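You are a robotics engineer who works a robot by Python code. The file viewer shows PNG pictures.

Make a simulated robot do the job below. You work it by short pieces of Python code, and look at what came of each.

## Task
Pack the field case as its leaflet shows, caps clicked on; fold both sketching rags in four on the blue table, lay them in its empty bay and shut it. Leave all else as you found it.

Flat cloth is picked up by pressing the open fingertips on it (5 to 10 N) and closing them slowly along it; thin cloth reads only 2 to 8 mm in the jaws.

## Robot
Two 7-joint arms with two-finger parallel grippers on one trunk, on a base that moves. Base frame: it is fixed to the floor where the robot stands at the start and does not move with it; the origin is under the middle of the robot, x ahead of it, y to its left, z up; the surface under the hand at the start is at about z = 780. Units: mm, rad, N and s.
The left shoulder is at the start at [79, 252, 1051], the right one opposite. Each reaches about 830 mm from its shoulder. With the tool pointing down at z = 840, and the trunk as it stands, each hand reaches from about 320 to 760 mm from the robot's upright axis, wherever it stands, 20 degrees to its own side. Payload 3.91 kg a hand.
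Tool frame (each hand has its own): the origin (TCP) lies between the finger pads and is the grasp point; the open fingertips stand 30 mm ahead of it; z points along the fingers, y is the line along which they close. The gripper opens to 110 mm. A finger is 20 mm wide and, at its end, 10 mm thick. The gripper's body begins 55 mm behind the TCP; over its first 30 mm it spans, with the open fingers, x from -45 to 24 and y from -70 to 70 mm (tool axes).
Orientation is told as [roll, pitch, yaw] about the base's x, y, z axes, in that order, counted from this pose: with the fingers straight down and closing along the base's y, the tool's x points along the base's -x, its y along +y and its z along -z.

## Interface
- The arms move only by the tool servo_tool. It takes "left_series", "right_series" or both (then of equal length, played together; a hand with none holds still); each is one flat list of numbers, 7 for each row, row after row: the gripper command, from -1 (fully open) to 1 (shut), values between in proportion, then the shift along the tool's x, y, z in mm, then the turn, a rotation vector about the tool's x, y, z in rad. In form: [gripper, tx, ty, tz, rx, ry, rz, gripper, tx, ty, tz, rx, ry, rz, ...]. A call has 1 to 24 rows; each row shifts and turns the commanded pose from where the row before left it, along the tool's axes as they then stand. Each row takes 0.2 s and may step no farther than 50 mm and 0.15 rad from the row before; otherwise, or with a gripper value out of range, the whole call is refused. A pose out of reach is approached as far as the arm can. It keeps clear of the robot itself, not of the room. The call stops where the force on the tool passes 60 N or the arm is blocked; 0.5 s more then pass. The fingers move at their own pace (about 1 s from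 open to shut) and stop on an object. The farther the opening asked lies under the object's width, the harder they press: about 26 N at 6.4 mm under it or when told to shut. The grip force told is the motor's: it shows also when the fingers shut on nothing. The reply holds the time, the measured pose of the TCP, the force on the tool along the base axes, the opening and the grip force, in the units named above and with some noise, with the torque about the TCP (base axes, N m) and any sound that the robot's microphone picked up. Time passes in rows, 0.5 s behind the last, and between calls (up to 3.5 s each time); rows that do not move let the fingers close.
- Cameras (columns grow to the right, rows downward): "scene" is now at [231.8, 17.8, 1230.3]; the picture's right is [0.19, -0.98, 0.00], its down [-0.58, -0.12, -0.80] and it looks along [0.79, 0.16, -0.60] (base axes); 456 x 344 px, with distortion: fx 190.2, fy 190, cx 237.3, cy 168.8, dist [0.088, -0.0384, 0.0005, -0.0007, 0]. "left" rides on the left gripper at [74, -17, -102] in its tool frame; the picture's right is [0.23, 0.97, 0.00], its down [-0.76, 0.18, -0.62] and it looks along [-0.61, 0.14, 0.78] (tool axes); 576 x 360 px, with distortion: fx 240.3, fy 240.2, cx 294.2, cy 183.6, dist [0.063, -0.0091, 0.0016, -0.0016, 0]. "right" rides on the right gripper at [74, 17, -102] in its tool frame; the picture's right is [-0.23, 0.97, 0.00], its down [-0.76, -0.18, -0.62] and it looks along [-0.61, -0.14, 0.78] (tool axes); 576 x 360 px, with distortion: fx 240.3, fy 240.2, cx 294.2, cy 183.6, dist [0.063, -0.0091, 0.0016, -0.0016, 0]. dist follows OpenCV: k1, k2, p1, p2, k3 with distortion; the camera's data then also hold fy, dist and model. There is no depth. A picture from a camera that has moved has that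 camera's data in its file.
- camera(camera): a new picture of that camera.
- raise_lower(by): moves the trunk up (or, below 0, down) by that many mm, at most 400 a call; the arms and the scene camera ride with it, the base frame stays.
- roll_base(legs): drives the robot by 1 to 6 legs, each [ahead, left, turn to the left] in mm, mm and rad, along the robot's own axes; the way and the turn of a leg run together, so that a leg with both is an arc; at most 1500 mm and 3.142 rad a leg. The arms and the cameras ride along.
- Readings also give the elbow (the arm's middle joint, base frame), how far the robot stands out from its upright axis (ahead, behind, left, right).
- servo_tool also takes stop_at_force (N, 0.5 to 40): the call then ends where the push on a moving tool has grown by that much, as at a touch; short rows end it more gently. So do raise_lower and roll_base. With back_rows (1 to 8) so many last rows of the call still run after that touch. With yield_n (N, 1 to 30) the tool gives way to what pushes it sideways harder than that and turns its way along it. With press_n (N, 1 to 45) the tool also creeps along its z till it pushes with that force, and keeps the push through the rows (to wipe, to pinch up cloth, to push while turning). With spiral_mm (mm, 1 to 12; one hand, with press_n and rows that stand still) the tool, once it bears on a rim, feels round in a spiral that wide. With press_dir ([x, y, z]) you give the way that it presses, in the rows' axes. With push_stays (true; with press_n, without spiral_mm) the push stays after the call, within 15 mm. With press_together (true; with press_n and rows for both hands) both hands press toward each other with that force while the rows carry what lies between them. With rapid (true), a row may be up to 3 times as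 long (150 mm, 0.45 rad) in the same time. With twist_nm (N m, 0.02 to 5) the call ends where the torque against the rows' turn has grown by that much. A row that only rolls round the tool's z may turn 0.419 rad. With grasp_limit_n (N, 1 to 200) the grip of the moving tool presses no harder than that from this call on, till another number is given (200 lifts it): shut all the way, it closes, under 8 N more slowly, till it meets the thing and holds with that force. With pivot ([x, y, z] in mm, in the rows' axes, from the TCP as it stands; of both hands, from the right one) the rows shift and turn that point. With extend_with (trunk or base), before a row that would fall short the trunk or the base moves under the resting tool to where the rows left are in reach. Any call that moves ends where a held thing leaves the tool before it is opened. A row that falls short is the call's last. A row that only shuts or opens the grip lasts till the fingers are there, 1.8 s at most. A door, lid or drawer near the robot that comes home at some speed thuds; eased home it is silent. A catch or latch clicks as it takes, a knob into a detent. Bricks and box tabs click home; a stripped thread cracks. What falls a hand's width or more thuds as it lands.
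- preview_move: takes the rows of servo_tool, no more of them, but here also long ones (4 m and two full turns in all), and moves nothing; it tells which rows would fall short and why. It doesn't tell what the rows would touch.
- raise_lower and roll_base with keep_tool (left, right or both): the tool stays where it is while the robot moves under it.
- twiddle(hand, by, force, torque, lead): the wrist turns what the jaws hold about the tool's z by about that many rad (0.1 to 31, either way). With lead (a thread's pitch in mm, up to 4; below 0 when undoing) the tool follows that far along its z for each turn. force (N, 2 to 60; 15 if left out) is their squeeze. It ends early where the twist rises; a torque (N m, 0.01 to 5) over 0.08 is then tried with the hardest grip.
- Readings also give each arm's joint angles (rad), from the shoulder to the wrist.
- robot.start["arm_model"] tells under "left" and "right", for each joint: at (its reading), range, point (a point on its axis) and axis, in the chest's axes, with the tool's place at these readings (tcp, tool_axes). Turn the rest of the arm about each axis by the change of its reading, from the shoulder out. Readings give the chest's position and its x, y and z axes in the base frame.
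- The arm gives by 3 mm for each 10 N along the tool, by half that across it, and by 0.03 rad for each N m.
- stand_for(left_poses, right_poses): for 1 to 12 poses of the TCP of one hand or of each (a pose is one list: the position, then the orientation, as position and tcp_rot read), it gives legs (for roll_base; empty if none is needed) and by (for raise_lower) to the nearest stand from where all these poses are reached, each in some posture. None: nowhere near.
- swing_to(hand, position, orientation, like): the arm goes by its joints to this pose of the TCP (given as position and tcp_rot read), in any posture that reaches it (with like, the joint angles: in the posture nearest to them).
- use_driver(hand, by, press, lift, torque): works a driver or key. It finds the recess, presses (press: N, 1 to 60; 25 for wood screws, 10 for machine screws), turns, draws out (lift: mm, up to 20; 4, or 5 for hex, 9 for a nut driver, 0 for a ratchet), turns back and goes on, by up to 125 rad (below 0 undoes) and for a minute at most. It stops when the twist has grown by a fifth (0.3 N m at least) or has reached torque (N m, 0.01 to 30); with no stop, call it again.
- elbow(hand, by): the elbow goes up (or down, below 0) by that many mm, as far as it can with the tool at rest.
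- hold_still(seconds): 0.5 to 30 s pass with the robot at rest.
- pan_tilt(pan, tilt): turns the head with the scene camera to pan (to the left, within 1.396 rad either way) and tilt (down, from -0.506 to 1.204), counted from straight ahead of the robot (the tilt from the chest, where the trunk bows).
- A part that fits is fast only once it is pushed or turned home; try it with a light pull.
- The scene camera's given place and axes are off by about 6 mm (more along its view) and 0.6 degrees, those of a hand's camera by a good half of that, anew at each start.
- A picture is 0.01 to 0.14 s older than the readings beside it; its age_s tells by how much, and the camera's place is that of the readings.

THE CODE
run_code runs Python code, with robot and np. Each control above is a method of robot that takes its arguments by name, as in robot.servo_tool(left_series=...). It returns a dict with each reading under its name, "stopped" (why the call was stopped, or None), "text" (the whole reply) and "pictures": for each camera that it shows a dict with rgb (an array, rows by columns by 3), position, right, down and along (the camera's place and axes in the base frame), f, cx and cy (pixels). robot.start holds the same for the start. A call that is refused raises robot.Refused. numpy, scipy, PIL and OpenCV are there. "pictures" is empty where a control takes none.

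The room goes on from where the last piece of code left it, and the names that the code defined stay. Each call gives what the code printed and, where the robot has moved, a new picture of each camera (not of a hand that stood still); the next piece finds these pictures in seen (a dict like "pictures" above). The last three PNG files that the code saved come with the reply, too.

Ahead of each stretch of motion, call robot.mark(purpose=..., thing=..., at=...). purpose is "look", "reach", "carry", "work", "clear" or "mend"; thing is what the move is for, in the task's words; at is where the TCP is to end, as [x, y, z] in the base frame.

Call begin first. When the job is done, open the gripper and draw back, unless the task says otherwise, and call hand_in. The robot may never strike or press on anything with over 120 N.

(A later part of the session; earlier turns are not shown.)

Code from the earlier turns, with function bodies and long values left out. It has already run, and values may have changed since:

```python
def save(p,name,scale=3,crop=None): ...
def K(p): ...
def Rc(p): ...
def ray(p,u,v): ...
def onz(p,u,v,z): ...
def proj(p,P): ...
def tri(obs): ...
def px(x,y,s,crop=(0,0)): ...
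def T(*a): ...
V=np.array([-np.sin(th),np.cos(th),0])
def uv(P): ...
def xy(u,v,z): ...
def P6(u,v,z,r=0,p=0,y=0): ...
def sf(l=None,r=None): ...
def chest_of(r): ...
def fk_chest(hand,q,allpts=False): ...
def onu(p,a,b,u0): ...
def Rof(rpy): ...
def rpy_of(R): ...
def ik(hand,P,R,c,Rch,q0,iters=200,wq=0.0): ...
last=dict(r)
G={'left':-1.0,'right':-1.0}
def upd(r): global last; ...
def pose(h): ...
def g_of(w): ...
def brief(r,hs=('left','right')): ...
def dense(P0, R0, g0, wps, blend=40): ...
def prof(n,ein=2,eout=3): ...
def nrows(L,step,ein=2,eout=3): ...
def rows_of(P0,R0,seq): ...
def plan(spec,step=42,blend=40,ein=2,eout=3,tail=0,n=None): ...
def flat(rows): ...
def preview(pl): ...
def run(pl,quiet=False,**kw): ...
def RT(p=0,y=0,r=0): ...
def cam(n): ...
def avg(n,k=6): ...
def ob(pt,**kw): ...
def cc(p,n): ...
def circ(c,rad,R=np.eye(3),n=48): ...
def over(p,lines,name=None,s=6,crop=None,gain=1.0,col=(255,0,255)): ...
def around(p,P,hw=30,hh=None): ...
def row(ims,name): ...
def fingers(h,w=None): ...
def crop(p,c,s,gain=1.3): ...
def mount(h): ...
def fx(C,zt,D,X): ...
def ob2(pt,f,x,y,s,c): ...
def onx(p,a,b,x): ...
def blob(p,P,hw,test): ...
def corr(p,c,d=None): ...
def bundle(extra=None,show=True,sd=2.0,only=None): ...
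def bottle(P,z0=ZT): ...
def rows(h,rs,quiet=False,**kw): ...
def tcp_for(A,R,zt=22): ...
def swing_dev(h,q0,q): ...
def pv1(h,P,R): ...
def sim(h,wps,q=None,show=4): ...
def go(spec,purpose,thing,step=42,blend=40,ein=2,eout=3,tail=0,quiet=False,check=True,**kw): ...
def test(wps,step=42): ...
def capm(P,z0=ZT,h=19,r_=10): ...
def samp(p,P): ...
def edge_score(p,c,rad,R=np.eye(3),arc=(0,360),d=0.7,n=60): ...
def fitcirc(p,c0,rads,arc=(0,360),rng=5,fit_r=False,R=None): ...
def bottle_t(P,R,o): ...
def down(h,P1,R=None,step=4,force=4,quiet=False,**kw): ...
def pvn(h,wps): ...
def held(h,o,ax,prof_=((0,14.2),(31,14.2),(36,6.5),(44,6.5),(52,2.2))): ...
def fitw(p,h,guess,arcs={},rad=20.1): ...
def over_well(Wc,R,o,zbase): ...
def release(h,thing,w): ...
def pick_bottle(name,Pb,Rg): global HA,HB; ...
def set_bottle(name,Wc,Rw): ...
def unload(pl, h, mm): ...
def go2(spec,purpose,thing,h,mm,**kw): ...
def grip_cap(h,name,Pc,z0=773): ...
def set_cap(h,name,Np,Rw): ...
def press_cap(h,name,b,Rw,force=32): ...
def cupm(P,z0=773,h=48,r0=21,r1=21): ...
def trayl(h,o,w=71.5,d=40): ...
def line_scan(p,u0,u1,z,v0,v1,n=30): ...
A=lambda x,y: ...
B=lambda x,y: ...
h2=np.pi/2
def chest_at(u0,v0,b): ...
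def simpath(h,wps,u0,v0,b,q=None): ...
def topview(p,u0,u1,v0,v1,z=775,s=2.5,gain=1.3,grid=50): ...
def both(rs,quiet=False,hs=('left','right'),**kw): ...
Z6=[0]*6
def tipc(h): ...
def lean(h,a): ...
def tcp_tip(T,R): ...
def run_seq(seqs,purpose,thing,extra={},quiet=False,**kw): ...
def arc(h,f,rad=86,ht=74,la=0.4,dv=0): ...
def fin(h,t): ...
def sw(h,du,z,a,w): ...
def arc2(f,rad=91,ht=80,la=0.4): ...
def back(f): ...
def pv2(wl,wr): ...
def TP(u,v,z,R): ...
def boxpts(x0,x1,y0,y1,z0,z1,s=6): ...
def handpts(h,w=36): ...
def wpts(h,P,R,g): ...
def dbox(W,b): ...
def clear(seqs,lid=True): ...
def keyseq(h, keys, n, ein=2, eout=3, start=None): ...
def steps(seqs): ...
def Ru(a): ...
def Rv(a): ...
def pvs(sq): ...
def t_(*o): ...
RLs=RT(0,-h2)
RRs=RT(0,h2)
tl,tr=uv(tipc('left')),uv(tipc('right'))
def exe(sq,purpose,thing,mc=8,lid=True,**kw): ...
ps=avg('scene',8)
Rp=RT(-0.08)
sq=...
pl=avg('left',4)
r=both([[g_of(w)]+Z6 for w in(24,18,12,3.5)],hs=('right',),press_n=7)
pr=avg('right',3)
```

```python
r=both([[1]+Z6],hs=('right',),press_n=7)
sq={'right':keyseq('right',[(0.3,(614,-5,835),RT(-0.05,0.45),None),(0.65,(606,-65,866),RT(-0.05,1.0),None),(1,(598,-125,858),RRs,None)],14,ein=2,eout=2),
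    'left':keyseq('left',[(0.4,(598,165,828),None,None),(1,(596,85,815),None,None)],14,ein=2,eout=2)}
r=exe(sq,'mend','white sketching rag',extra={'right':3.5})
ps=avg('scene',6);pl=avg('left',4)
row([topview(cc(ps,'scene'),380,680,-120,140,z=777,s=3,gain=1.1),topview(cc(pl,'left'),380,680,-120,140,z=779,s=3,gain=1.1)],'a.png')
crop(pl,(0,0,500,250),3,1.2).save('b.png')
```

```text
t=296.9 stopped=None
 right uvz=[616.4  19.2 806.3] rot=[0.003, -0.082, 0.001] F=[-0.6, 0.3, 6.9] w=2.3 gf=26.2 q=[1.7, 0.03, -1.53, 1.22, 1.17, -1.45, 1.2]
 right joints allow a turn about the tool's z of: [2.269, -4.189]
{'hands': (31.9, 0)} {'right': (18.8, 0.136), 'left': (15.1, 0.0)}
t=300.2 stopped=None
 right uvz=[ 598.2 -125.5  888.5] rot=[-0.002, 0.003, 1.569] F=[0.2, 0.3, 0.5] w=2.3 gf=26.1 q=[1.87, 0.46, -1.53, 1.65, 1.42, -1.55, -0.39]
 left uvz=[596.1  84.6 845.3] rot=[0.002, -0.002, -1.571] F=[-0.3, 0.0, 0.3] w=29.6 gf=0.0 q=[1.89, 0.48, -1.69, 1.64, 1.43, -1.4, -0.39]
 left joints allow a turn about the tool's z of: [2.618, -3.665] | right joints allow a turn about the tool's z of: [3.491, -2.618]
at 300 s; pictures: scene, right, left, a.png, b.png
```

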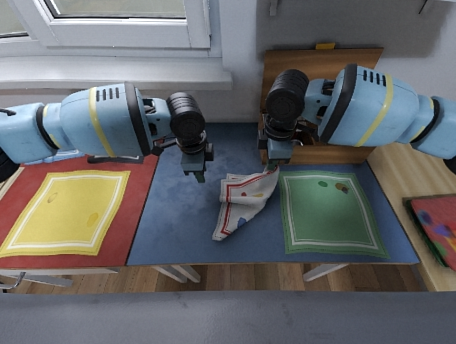

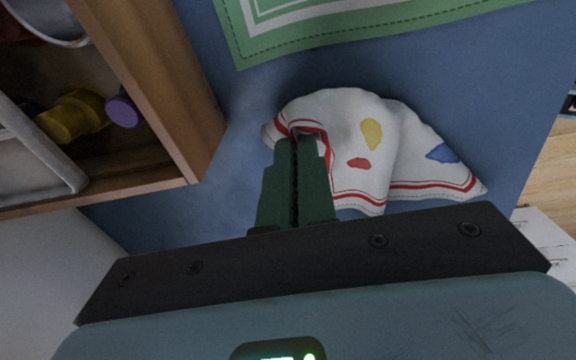

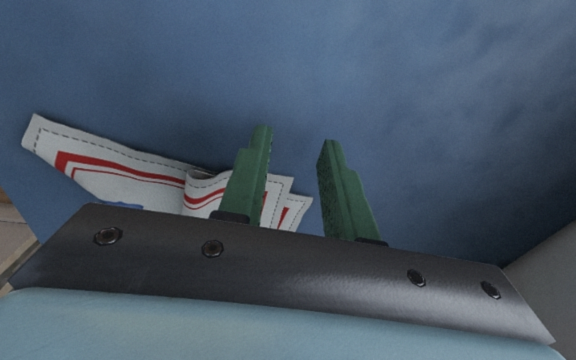

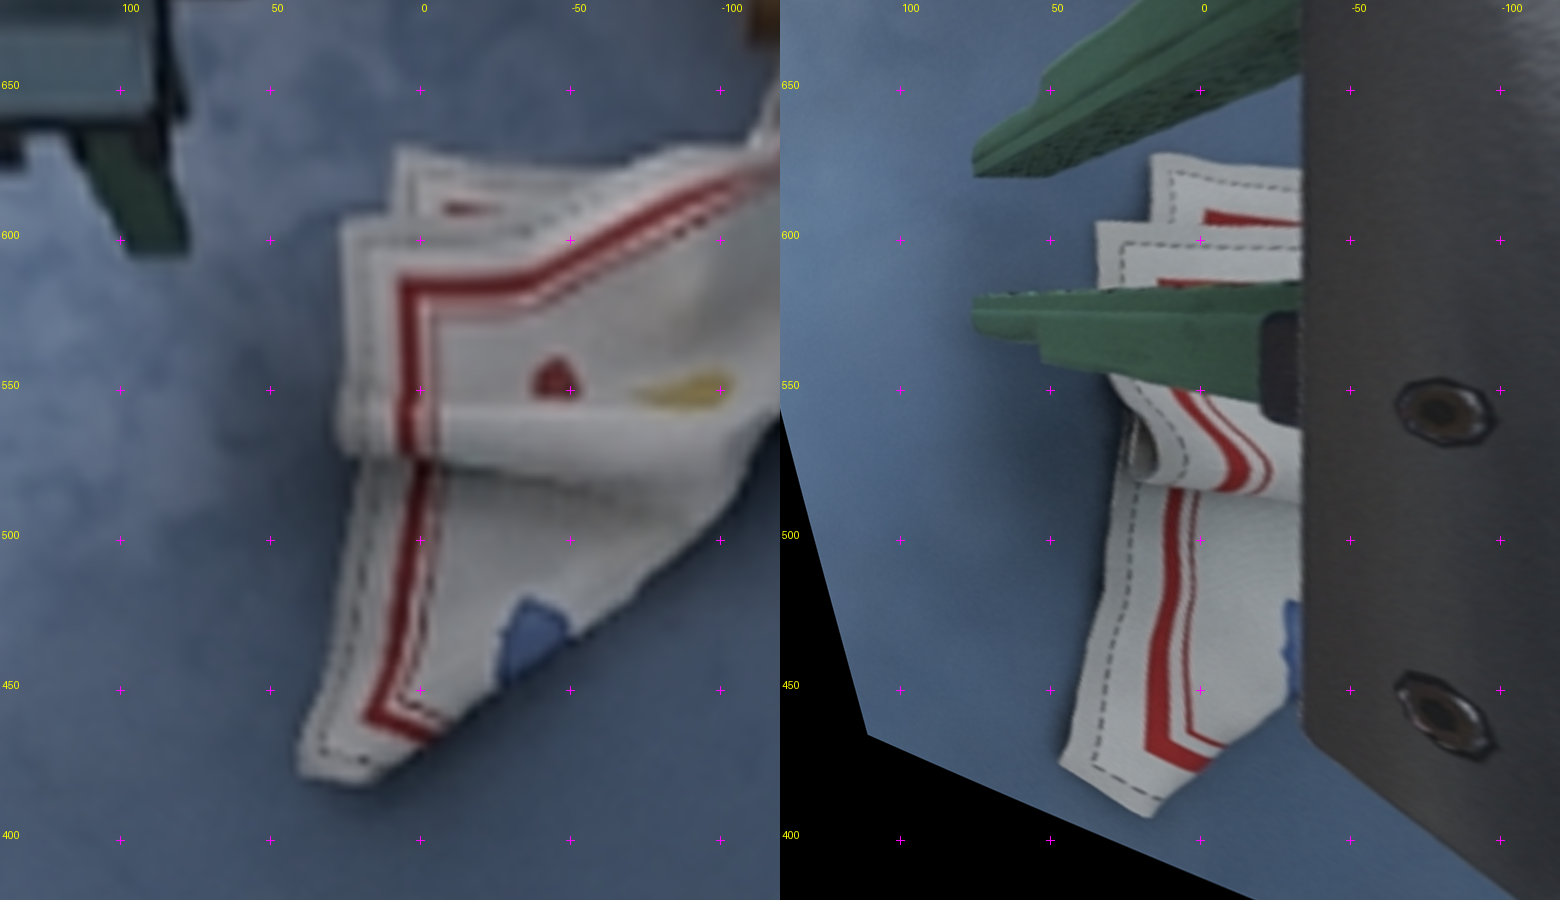

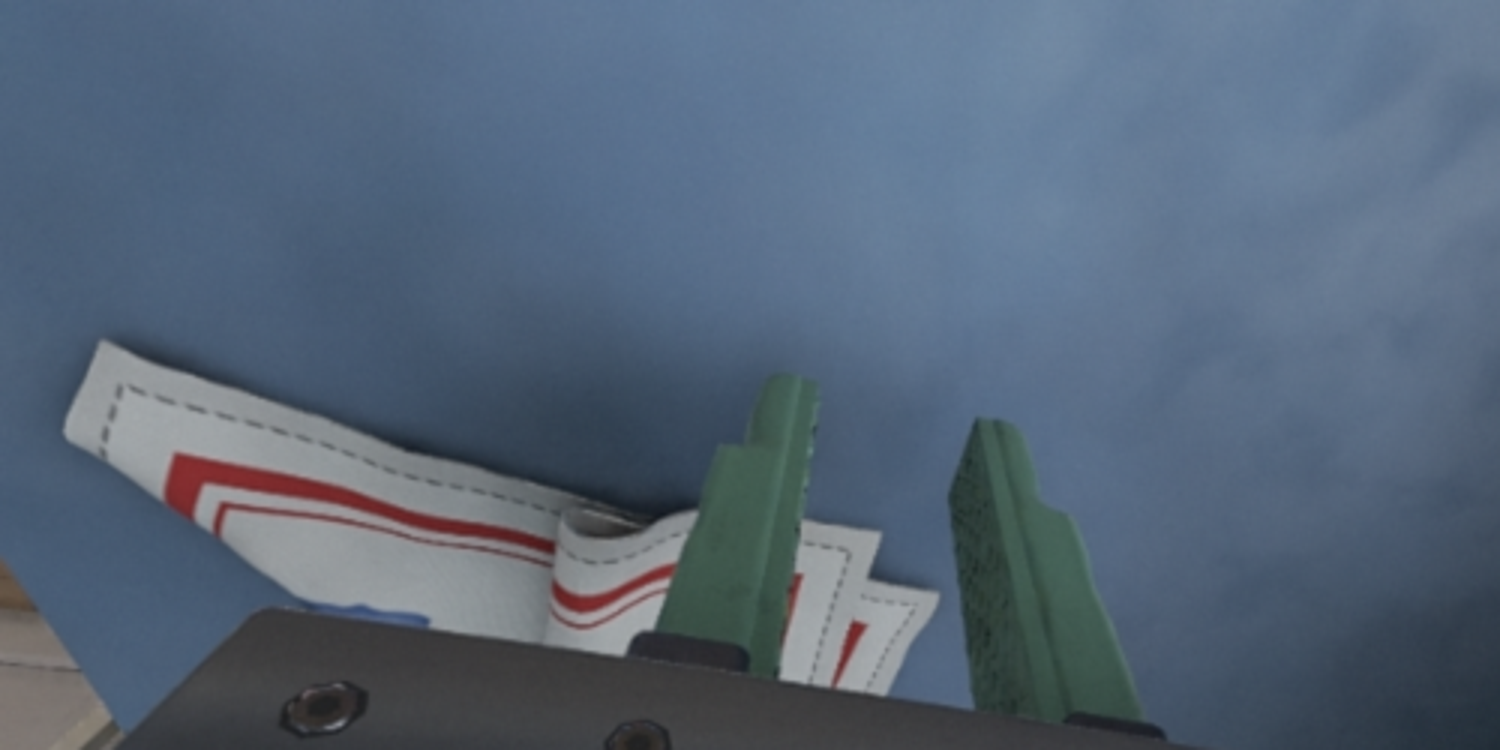

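```python
sq={'right':keyseq('right',[(1,(595,-128,858),RT(0,0),None)],13,ein=1,eout=2),
    'left':keyseq('left',[(0.6,(591,33,808),None,27),(1,(590,27,790),None,27)],13,ein=2,eout=5)}
r=exe(sq,'mend','white sketching rag')
ps=avg('scene',6);pl=avg('left',4)
row([topview(cc(ps,'scene'),480,680,-120,100,z=777,s=3.5,gain=1.1),topview(cc(pl,'left'),480,680,-120,100,z=780,s=3.5,gain=1.1)],'a.png')
crop(pl,(100,30,450,250),4,1.2).save('b.png')
```

```text
{'hands': (19.8, 7)} {'right': (0.4, 0.136), 'left': (11.9, 0.0)}
t=303.1 stopped=None
 right uvz=[ 595.1 -128.   888.6] rot=[-0.003, 0.002, 0.002] F=[0.0, 0.1, 0.5] w=2.3 gf=25.8 q=[1.8, 0.47, -1.44, 1.66, 1.36, -1.62, 1.18]
 left uvz=[589.4  27.2 819.1] rot=[0.002, 0.0, -1.573] F=[0.3, -0.4, 0.7] w=26.7 gf=0.1 q=[1.85, 0.32, -1.71, 1.54, 1.4, -1.37, -0.32]
 left joints allow a turn about the tool's z of: [2.618, -3.316] | right joints allow a turn about the tool's z of: [1.92, -4.189]
at 303 s; pictures: scene, right, left, a.png, b.png
```

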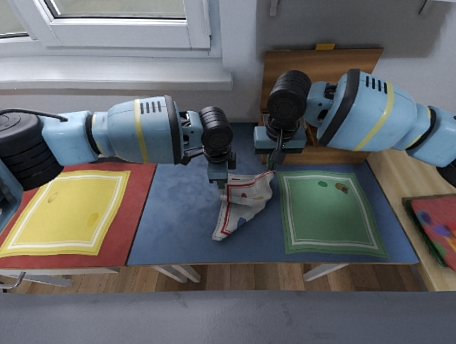

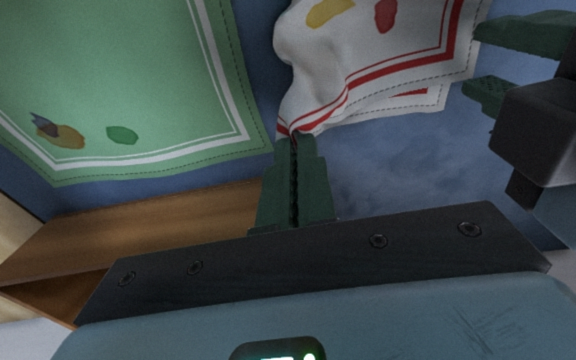

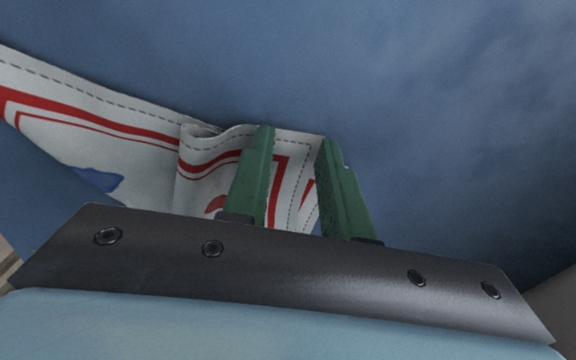

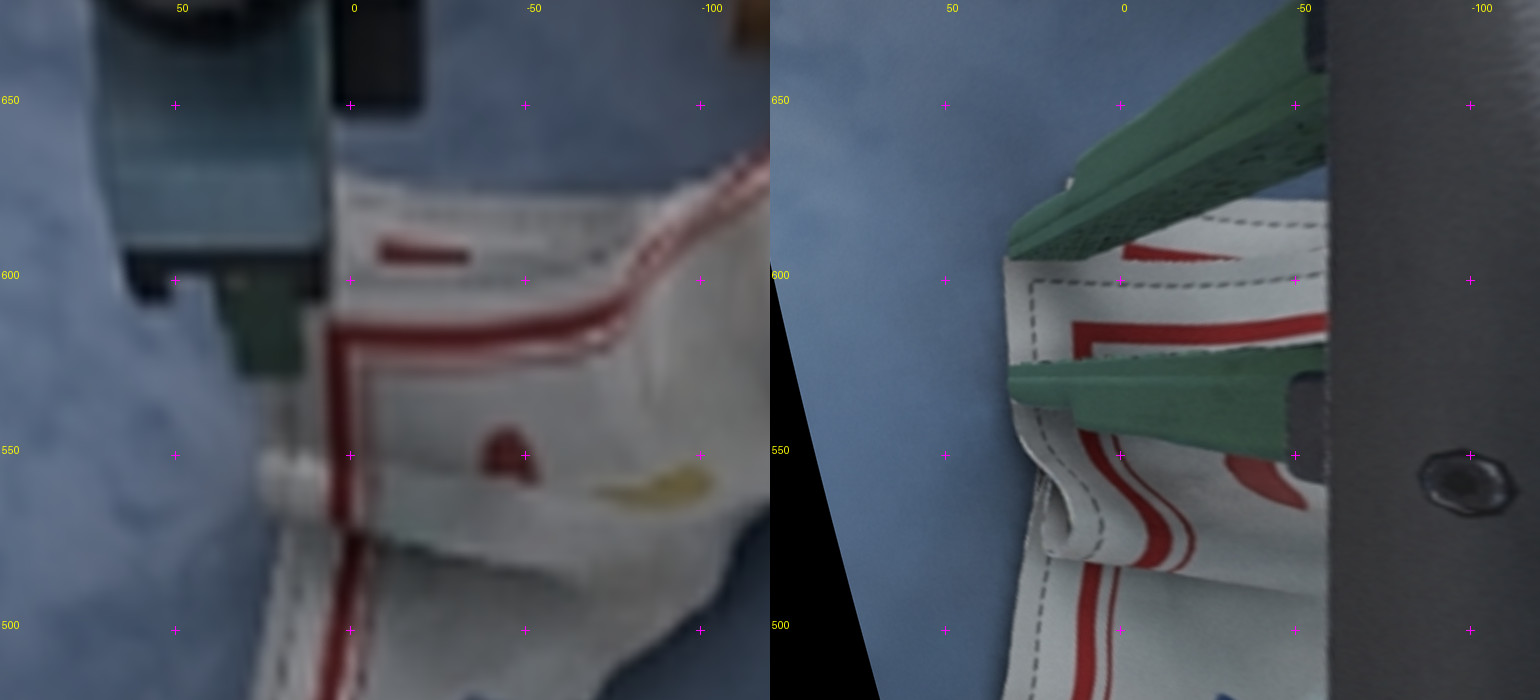

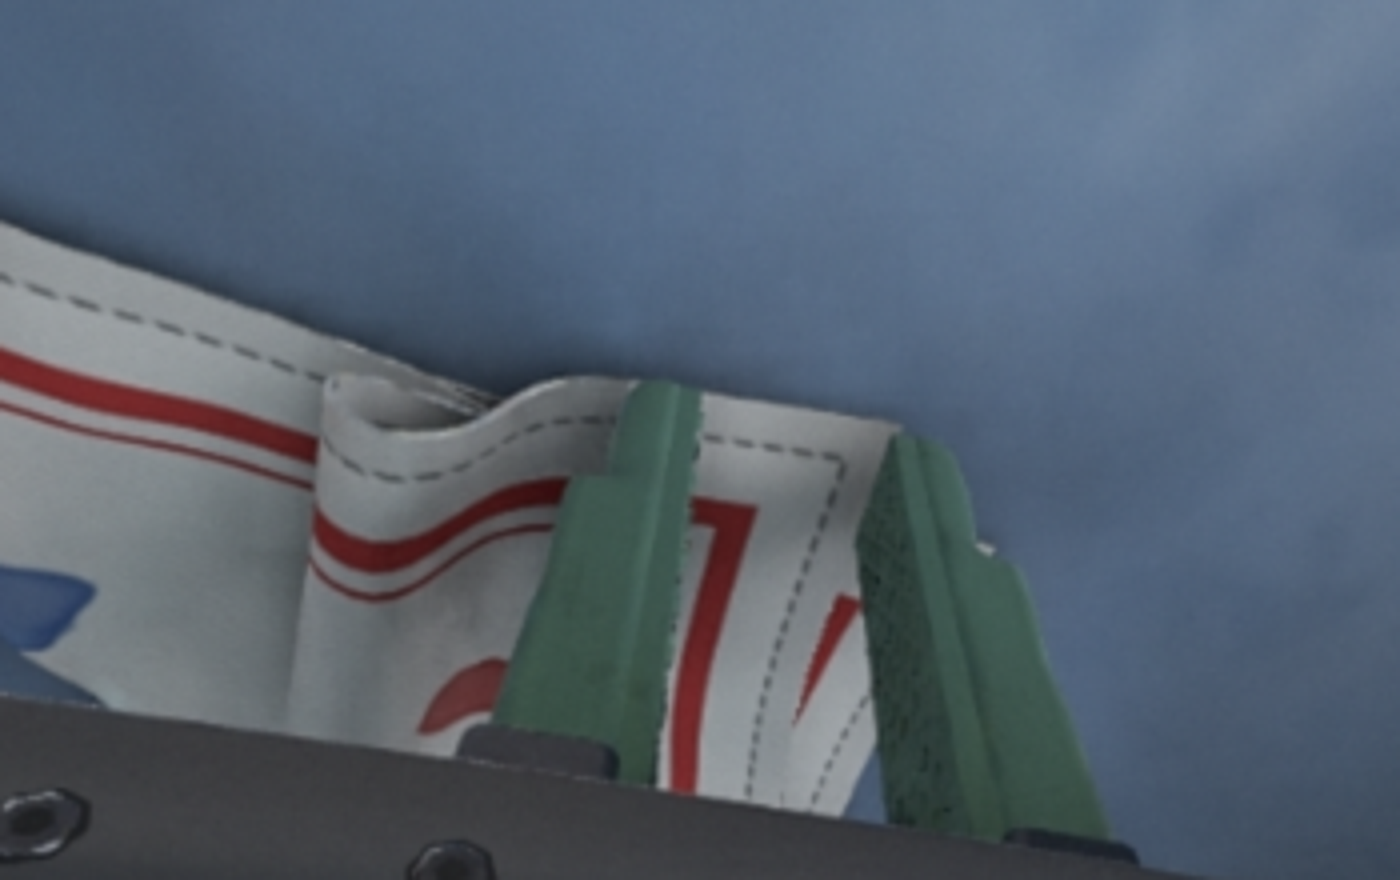

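```python
robot.mark(purpose='mend',thing='white sketching rag',at=[float(a) for a in pose('left')[0]-[0,0,10]])
r=both([[G['left'],-2,-3,0,0,0,0]]+[[G['left']]+Z6]*4,hs=('left',),press_n=7)
r=both([[g_of(w)]+Z6 for w in(22,17,12,4)],hs=('left',),press_n=7)
print(uv(tipc('left')))
pl=avg('left',3);pr=avg('right',3);crop(pl,(130,30,430,230),4.5,1.3).save('a.png');crop(pr,(300,0,576,180),5,1.4).save('b.png')
```

```text
t=304.5 stopped=None
 left uvz=[586.3  25.6 807.5] rot=[0.004, -0.002, -1.573] F=[-0.7, 0.3, 6.3] w=26.7 gf=0.5 q=[1.83, 0.31, -1.72, 1.53, 1.38, -1.35, -0.31]
 left joints allow a turn about the tool's z of: [2.618, -3.665]
t=306.9 stopped=None
 left uvz=[587.4  24.7 807.6] rot=[0.004, -0.002, -1.573] F=[0.6, 0.0, 6.9] w=4.0 gf=0.8 q=[1.83, 0.31, -1.72, 1.53, 1.38, -1.35, -0.32]
 left joints allow a turn about the tool's z of: [2.618, -3.84]
[587.5  24.7 777.6]
at 307 s; pictures: scene, left, a.png, b.png
```

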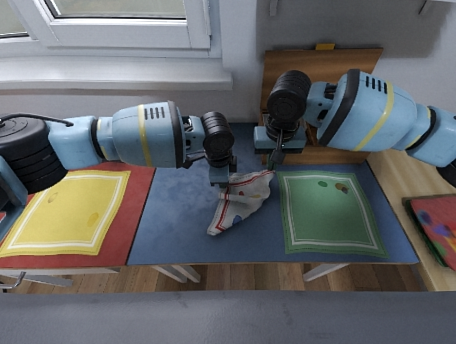

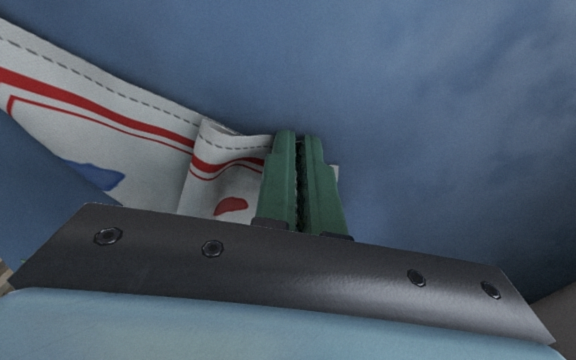

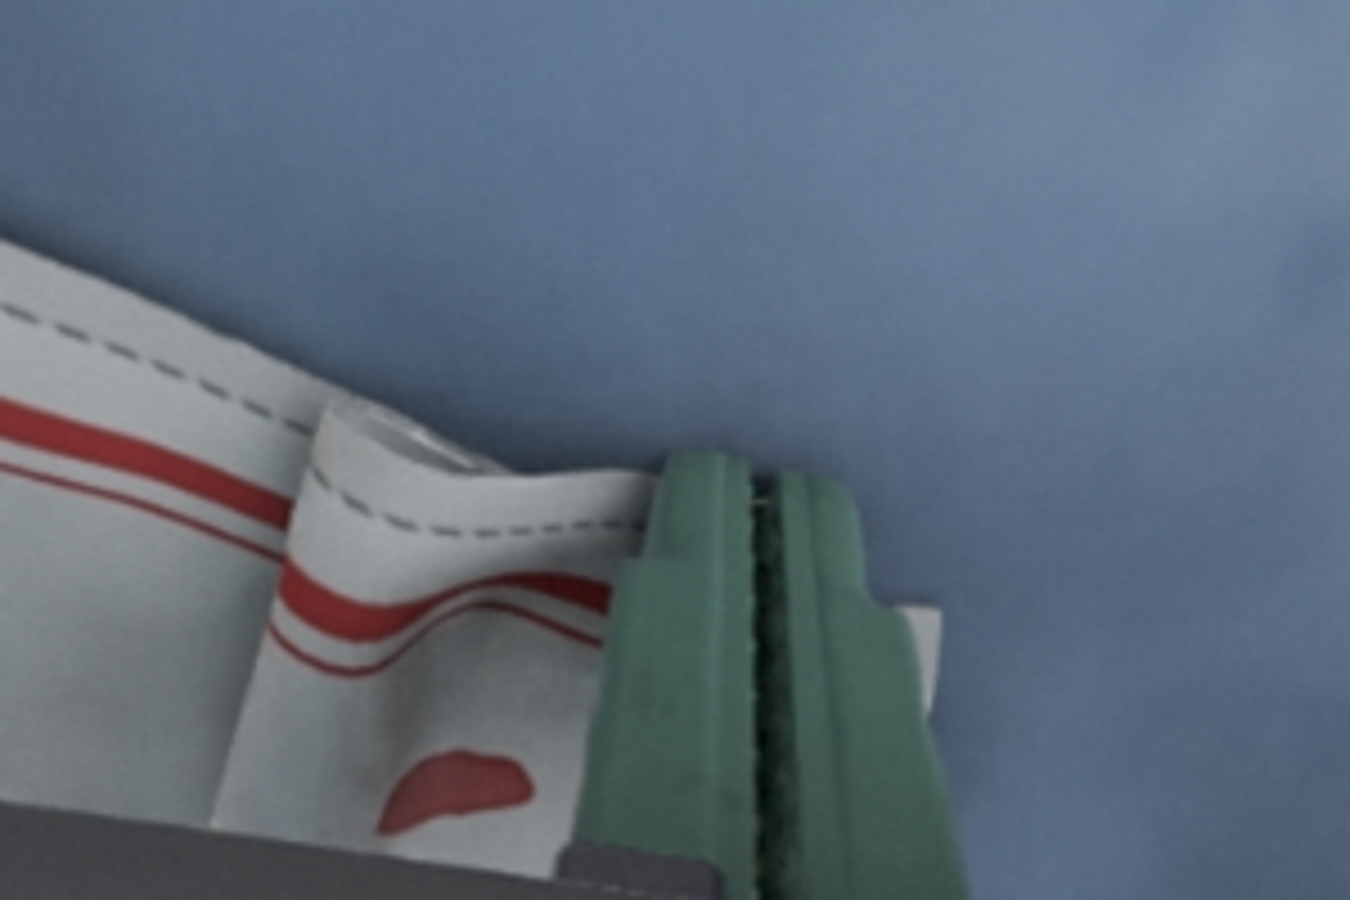

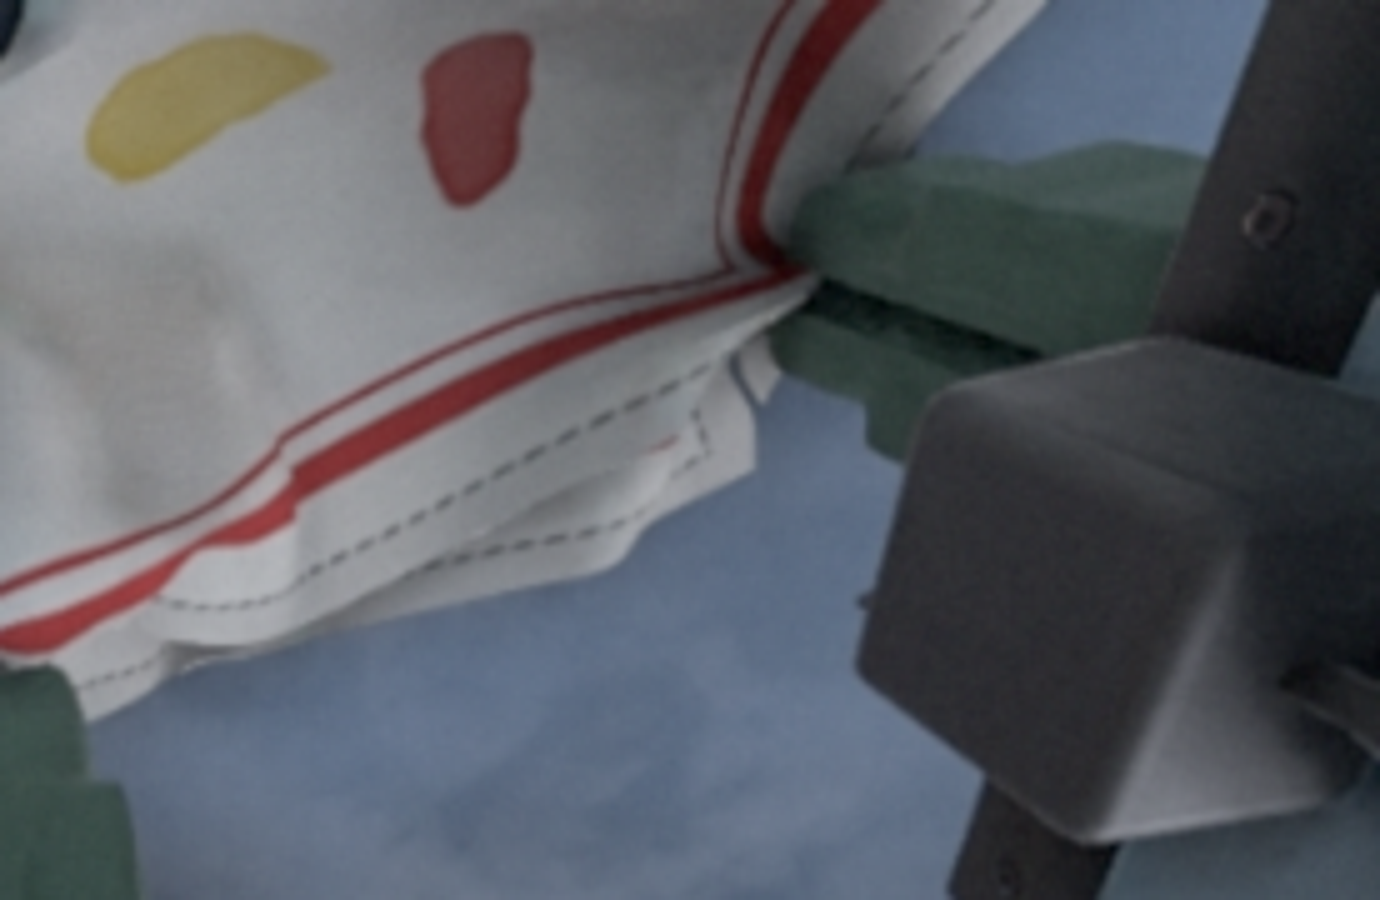

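```python
r=both([[1]+Z6],hs=('left',),press_n=7)
RRi=RT(0,-h2)
sq={'left':keyseq('left',[(0.3,(590,85,870),Rv(-0.08)@RLs,None),(0.55,(600,112,945),Rv(-0.18)@RLs,None),(1,(628,118,1030),Rv(-0.35)@RLs,None)],16,ein=2,eout=3),
    'right':keyseq('right',[(0.3,(595,-122,890),Rv(-0.08)@RT(0,-0.4),None),(0.55,(602,-113,945),Rv(-0.18)@RT(0,-0.85),None),(1,(634,-111,1027),Rv(-0.35)@RRi,None)],16,ein=2,eout=3)}
r=exe(sq,'mend','white sketching rag',extra={'left':3.5})
ps=avg('scene',6);crop(ps,(110,40,340,260),5,1.2).save('a.png')
```

```text
t=307.6 stopped=None
 left uvz=[587.   24.6 807.5] rot=[-0.003, -0.004, -1.573] F=[0.1, 0.7, 6.6] w=1.9 gf=25.9 q=[1.82, 0.31, -1.71, 1.52, 1.38, -1.36, -0.32]
 left joints allow a turn about the tool's z of: [2.618, -3.84]
{'shelf': (47.3, 15, 'right'), 'hands': (32.8, 0)} {'left': (28.0, 0.03), 'right': (18.0, 0.137)}
t=311.3 stopped=None
 left uvz=[ 617.4  117.  1059.1] rot=[0.349, 0.005, -1.566] F=[0.7, -1.3, 0.3] w=1.9 gf=25.9 q=[2.24, 0.62, -1.52, 1.86, 1.44, -1.57, -0.33]
 right uvz=[ 624.1 -111.2 1055.1] rot=[0.347, 0.005, -1.573] F=[-0.6, 1.3, 0.3] w=2.3 gf=25.9 q=[1.97, 0.42, -1.21, 1.76, 1.23, -1.81, 2.81]
 left joints allow a turn about the tool's z of: [2.618, -3.316] | right joints allow a turn about the tool's z of: [0.175, -5.76]
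at 311 s; pictures: scene, right, left, a.png
```

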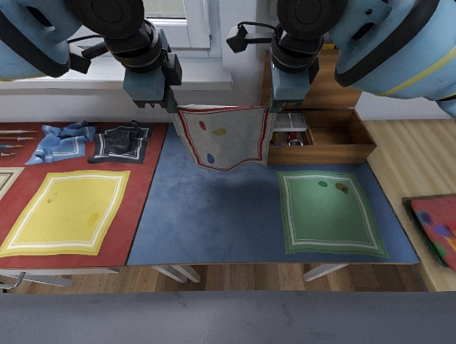

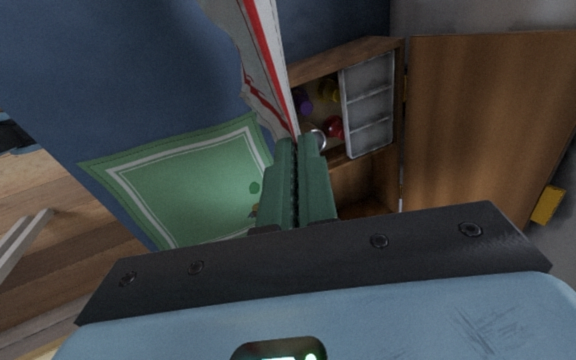

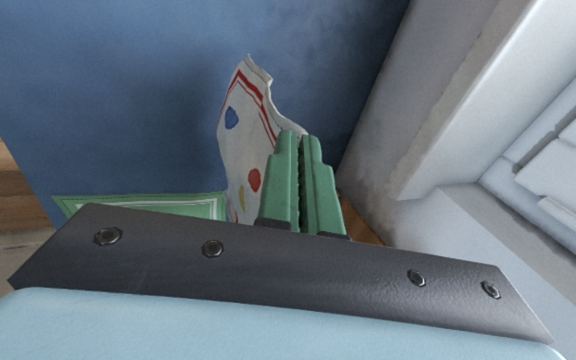

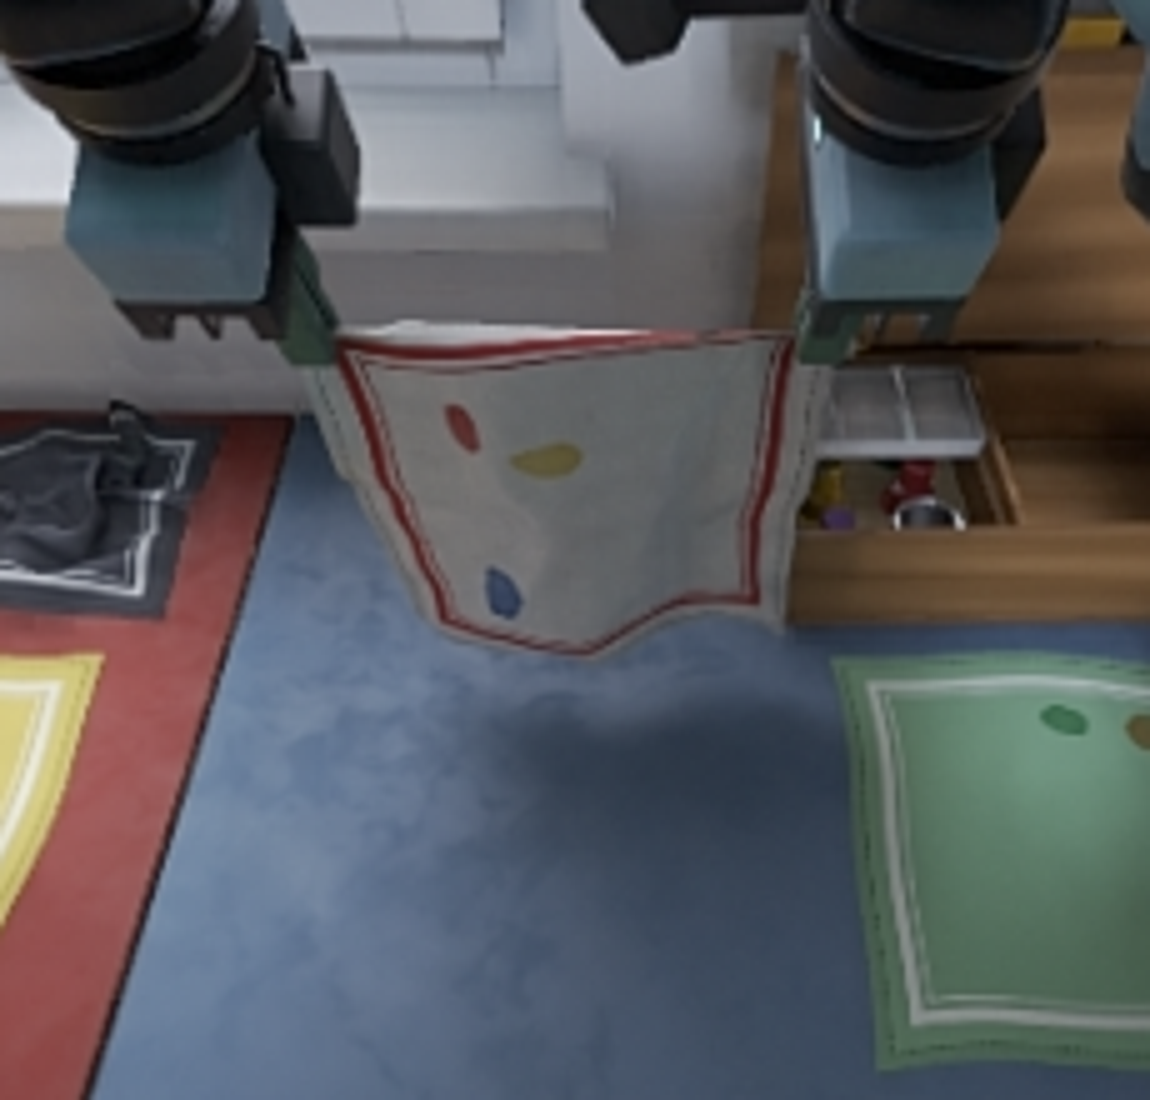

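```python
sq={'left':keyseq('left',[(0.2,(603,116,1003),Rv(-0.28)@RLs,None),(1,(442,116,868),RLs,None)],14,ein=2,eout=3),
    'right':keyseq('right',[(0.2,(609,-109,1000),Rv(-0.28)@RRi,None),(1,(448,-109,865),RRi,None)],14,ein=2,eout=3)}
r=exe(sq,'mend','white sketching rag')
ps=avg('scene',6);pl=avg('left',3);pr=avg('right',3)
topview(cc(ps,'scene'),400,680,-180,180,z=776,s=3.5,gain=1.1).save('a.png')
row([topview(cc(pl,'left'),400,680,-160,180,z=778,s=2.3,gain=1.1),topview(cc(pr,'right'),400,680,-180,160,z=775,s=2.3,gain=1.3)],'b.png')
```

```text
{'shelf': (50.9, 0, 'right')} {'left': (25.0, 0.03), 'right': (25.0, 0.03)}
t=317.3 stopped=None
 left uvz=[442.  116.9 896.6] rot=[-0.002, 0.002, -1.575] F=[1.0, -2.6, 0.5] w=1.9 gf=25.6 q=[1.97, 0.71, -1.69, 2.29, 1.43, -1.49, 0.02]
 right uvz=[ 448.6 -108.5  894.6] rot=[0.0, 0.005, -1.575] F=[-0.7, 2.6, 0.5] w=2.3 gf=26.3 q=[2.81, -0.02, -2.56, 2.19, 2.1, -0.45, 3.01]
 left joints allow a turn about the tool's z of: [2.967, -2.967] | right joints allow a turn about the tool's z of: [0.0, -6.283]
at 317 s; pictures: scene, right, left, a.png, b.png
```

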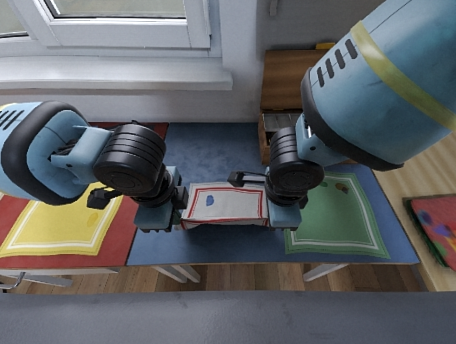

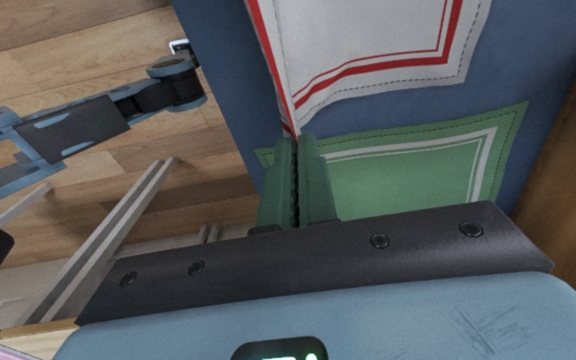

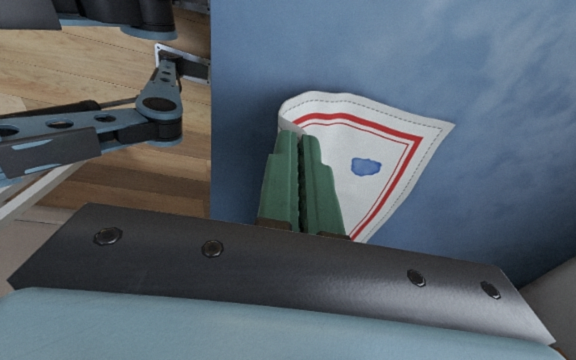

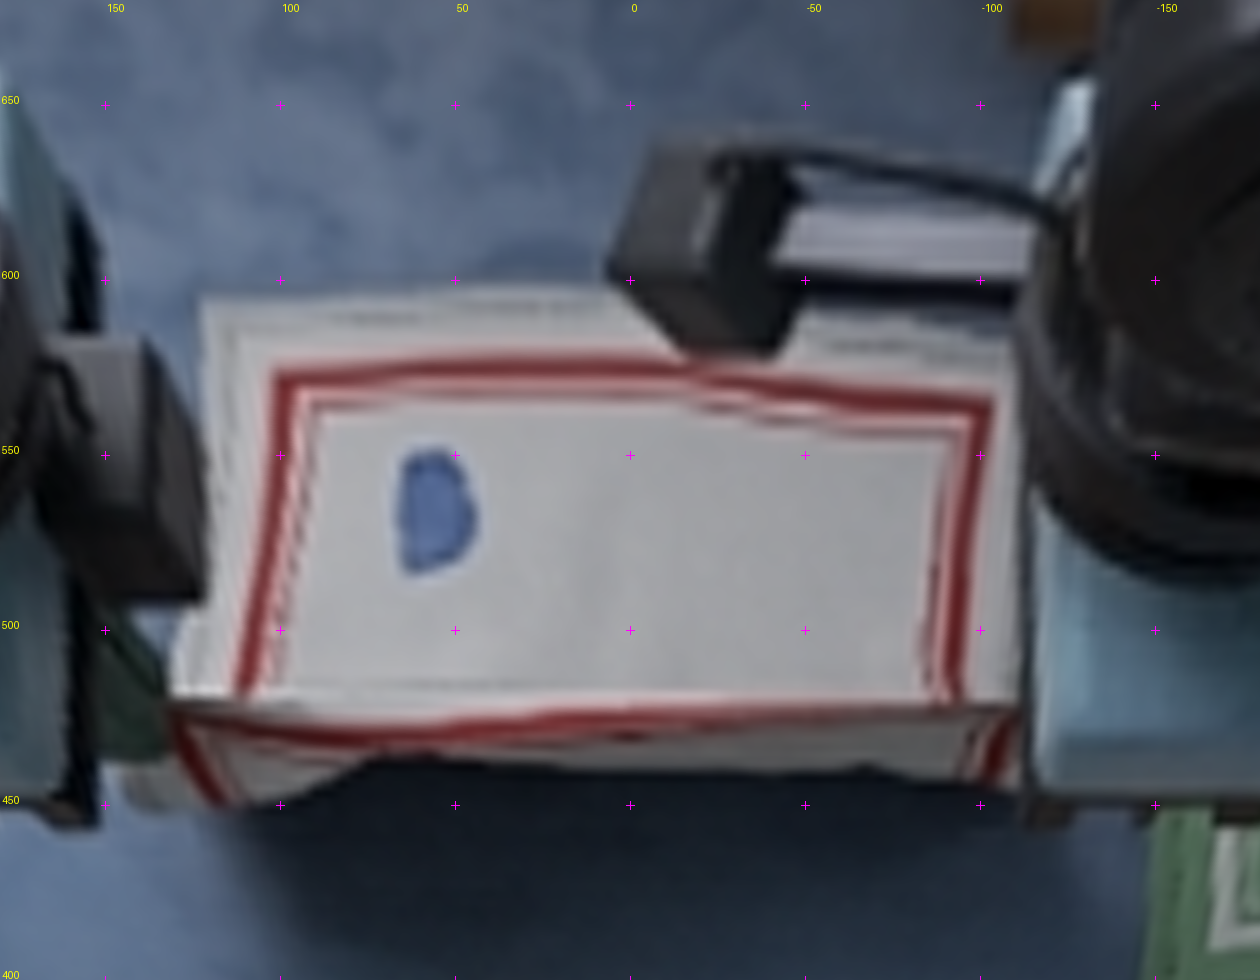

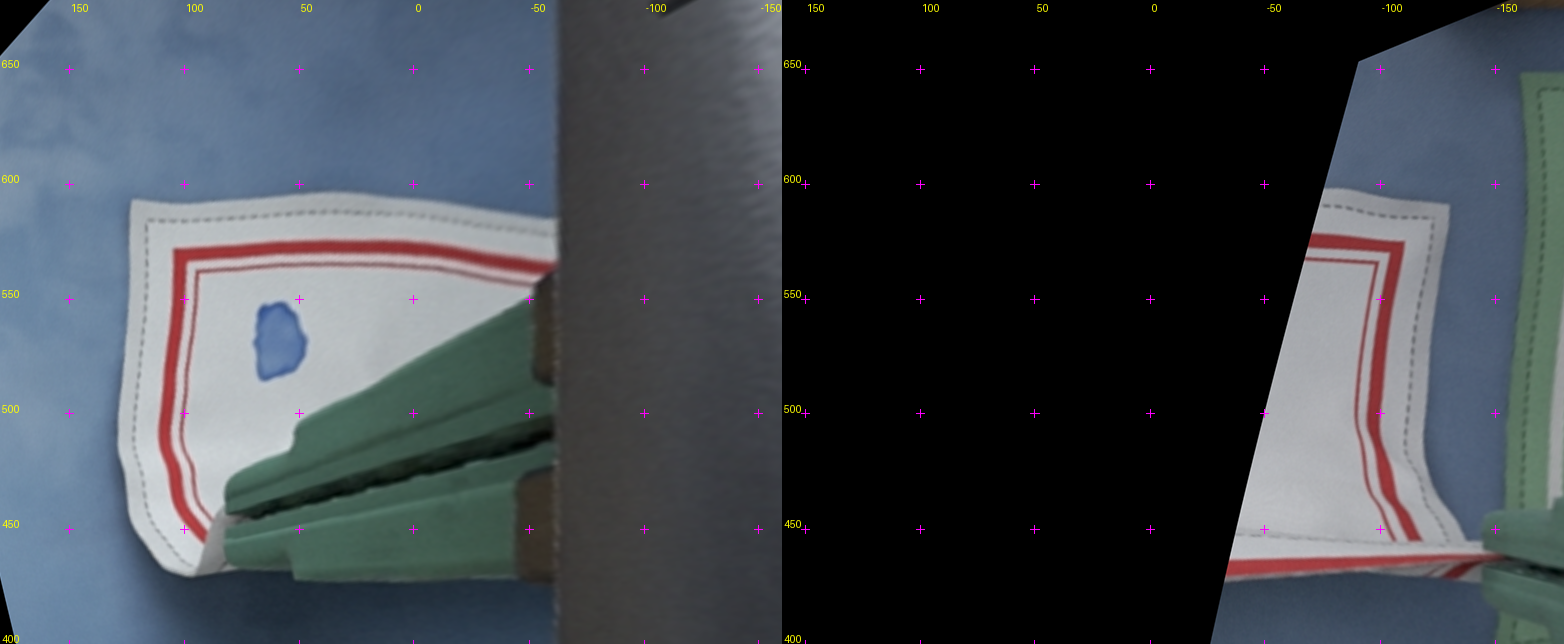

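```python
print(uv(last['right_elbow']),uv(last['left_elbow']))
RRj=RT(0,-h2+0.25)
sq={'left':keyseq('left',[(0.25,(474,113,858),None,None),(0.6,(522,112,832),None,None),(0.85,(552,112,802),None,None),(1,(563,112,785),RLs,None)],11,ein=2,eout=3),
    'right':keyseq('right',[(0.25,(476,-108,855),RT(0,-h2+0.15),None),(0.6,(520,-108,829),RRj,None),(0.85,(548,-108,799),None,None),(1,(558,-108,782),RRj,None)],11,ein=2,eout=3)}
print(pvs(sq))
```

```text
[ 402.5 -252.3 1354. ] [ 418.3  422.9 1117.1]
every row is in reach
at 317 s; pictures: scene
```

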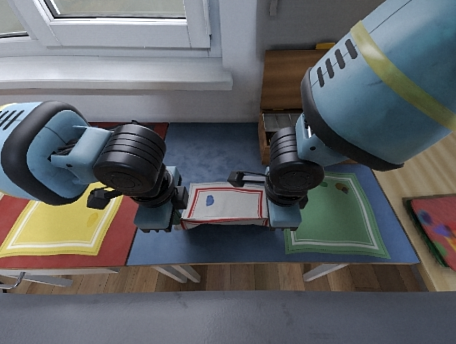

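```python
r=exe(sq,'work','white sketching rag')
print(uv(last['right_elbow']))
ps=avg('scene',6);pl=avg('left',3);pr=avg('right',3)
topview(cc(ps,'scene'),400,680,-180,180,z=776,s=3.5,gain=1.1).save('a.png')
row([topview(cc(pl,'left'),440,640,0,180,z=779,s=4,gain=1.1),topview(cc(pr,'right'),440,640,-180,0,z=776,s=4,gain=1.3)],'b.png')
```

```text
{'front': (51.8, 10, 'right'), 'leftpart': (51.8, 10, 'right')} {'left': (20.3, 0.002), 'right': (19.7, 0.073)}
t=320.0 stopped=None
 left uvz=[563.4 112.1 816.2] rot=[0.007, -0.002, -1.568] F=[0.2, -0.1, 0.6] w=1.9 gf=26.2 q=[1.84, 0.58, -1.74, 1.77, 1.35, -1.34, -0.33]
 right uvz=[ 558.2 -108.8  812.3] rot=[0.002, -0.011, -1.321] F=[0.2, 0.0, 0.5] w=2.3 gf=26.1 q=[2.29, 0.21, -2.35, 1.71, 1.78, -0.84, 2.65]
 left joints allow a turn about the tool's z of: [2.618, -3.665] | right joints allow a turn about the tool's z of: [0.349, -5.585]
[ 471.4 -323.3 1205. ]
at 320 s; pictures: scene, right, left, a.png, b.png
```

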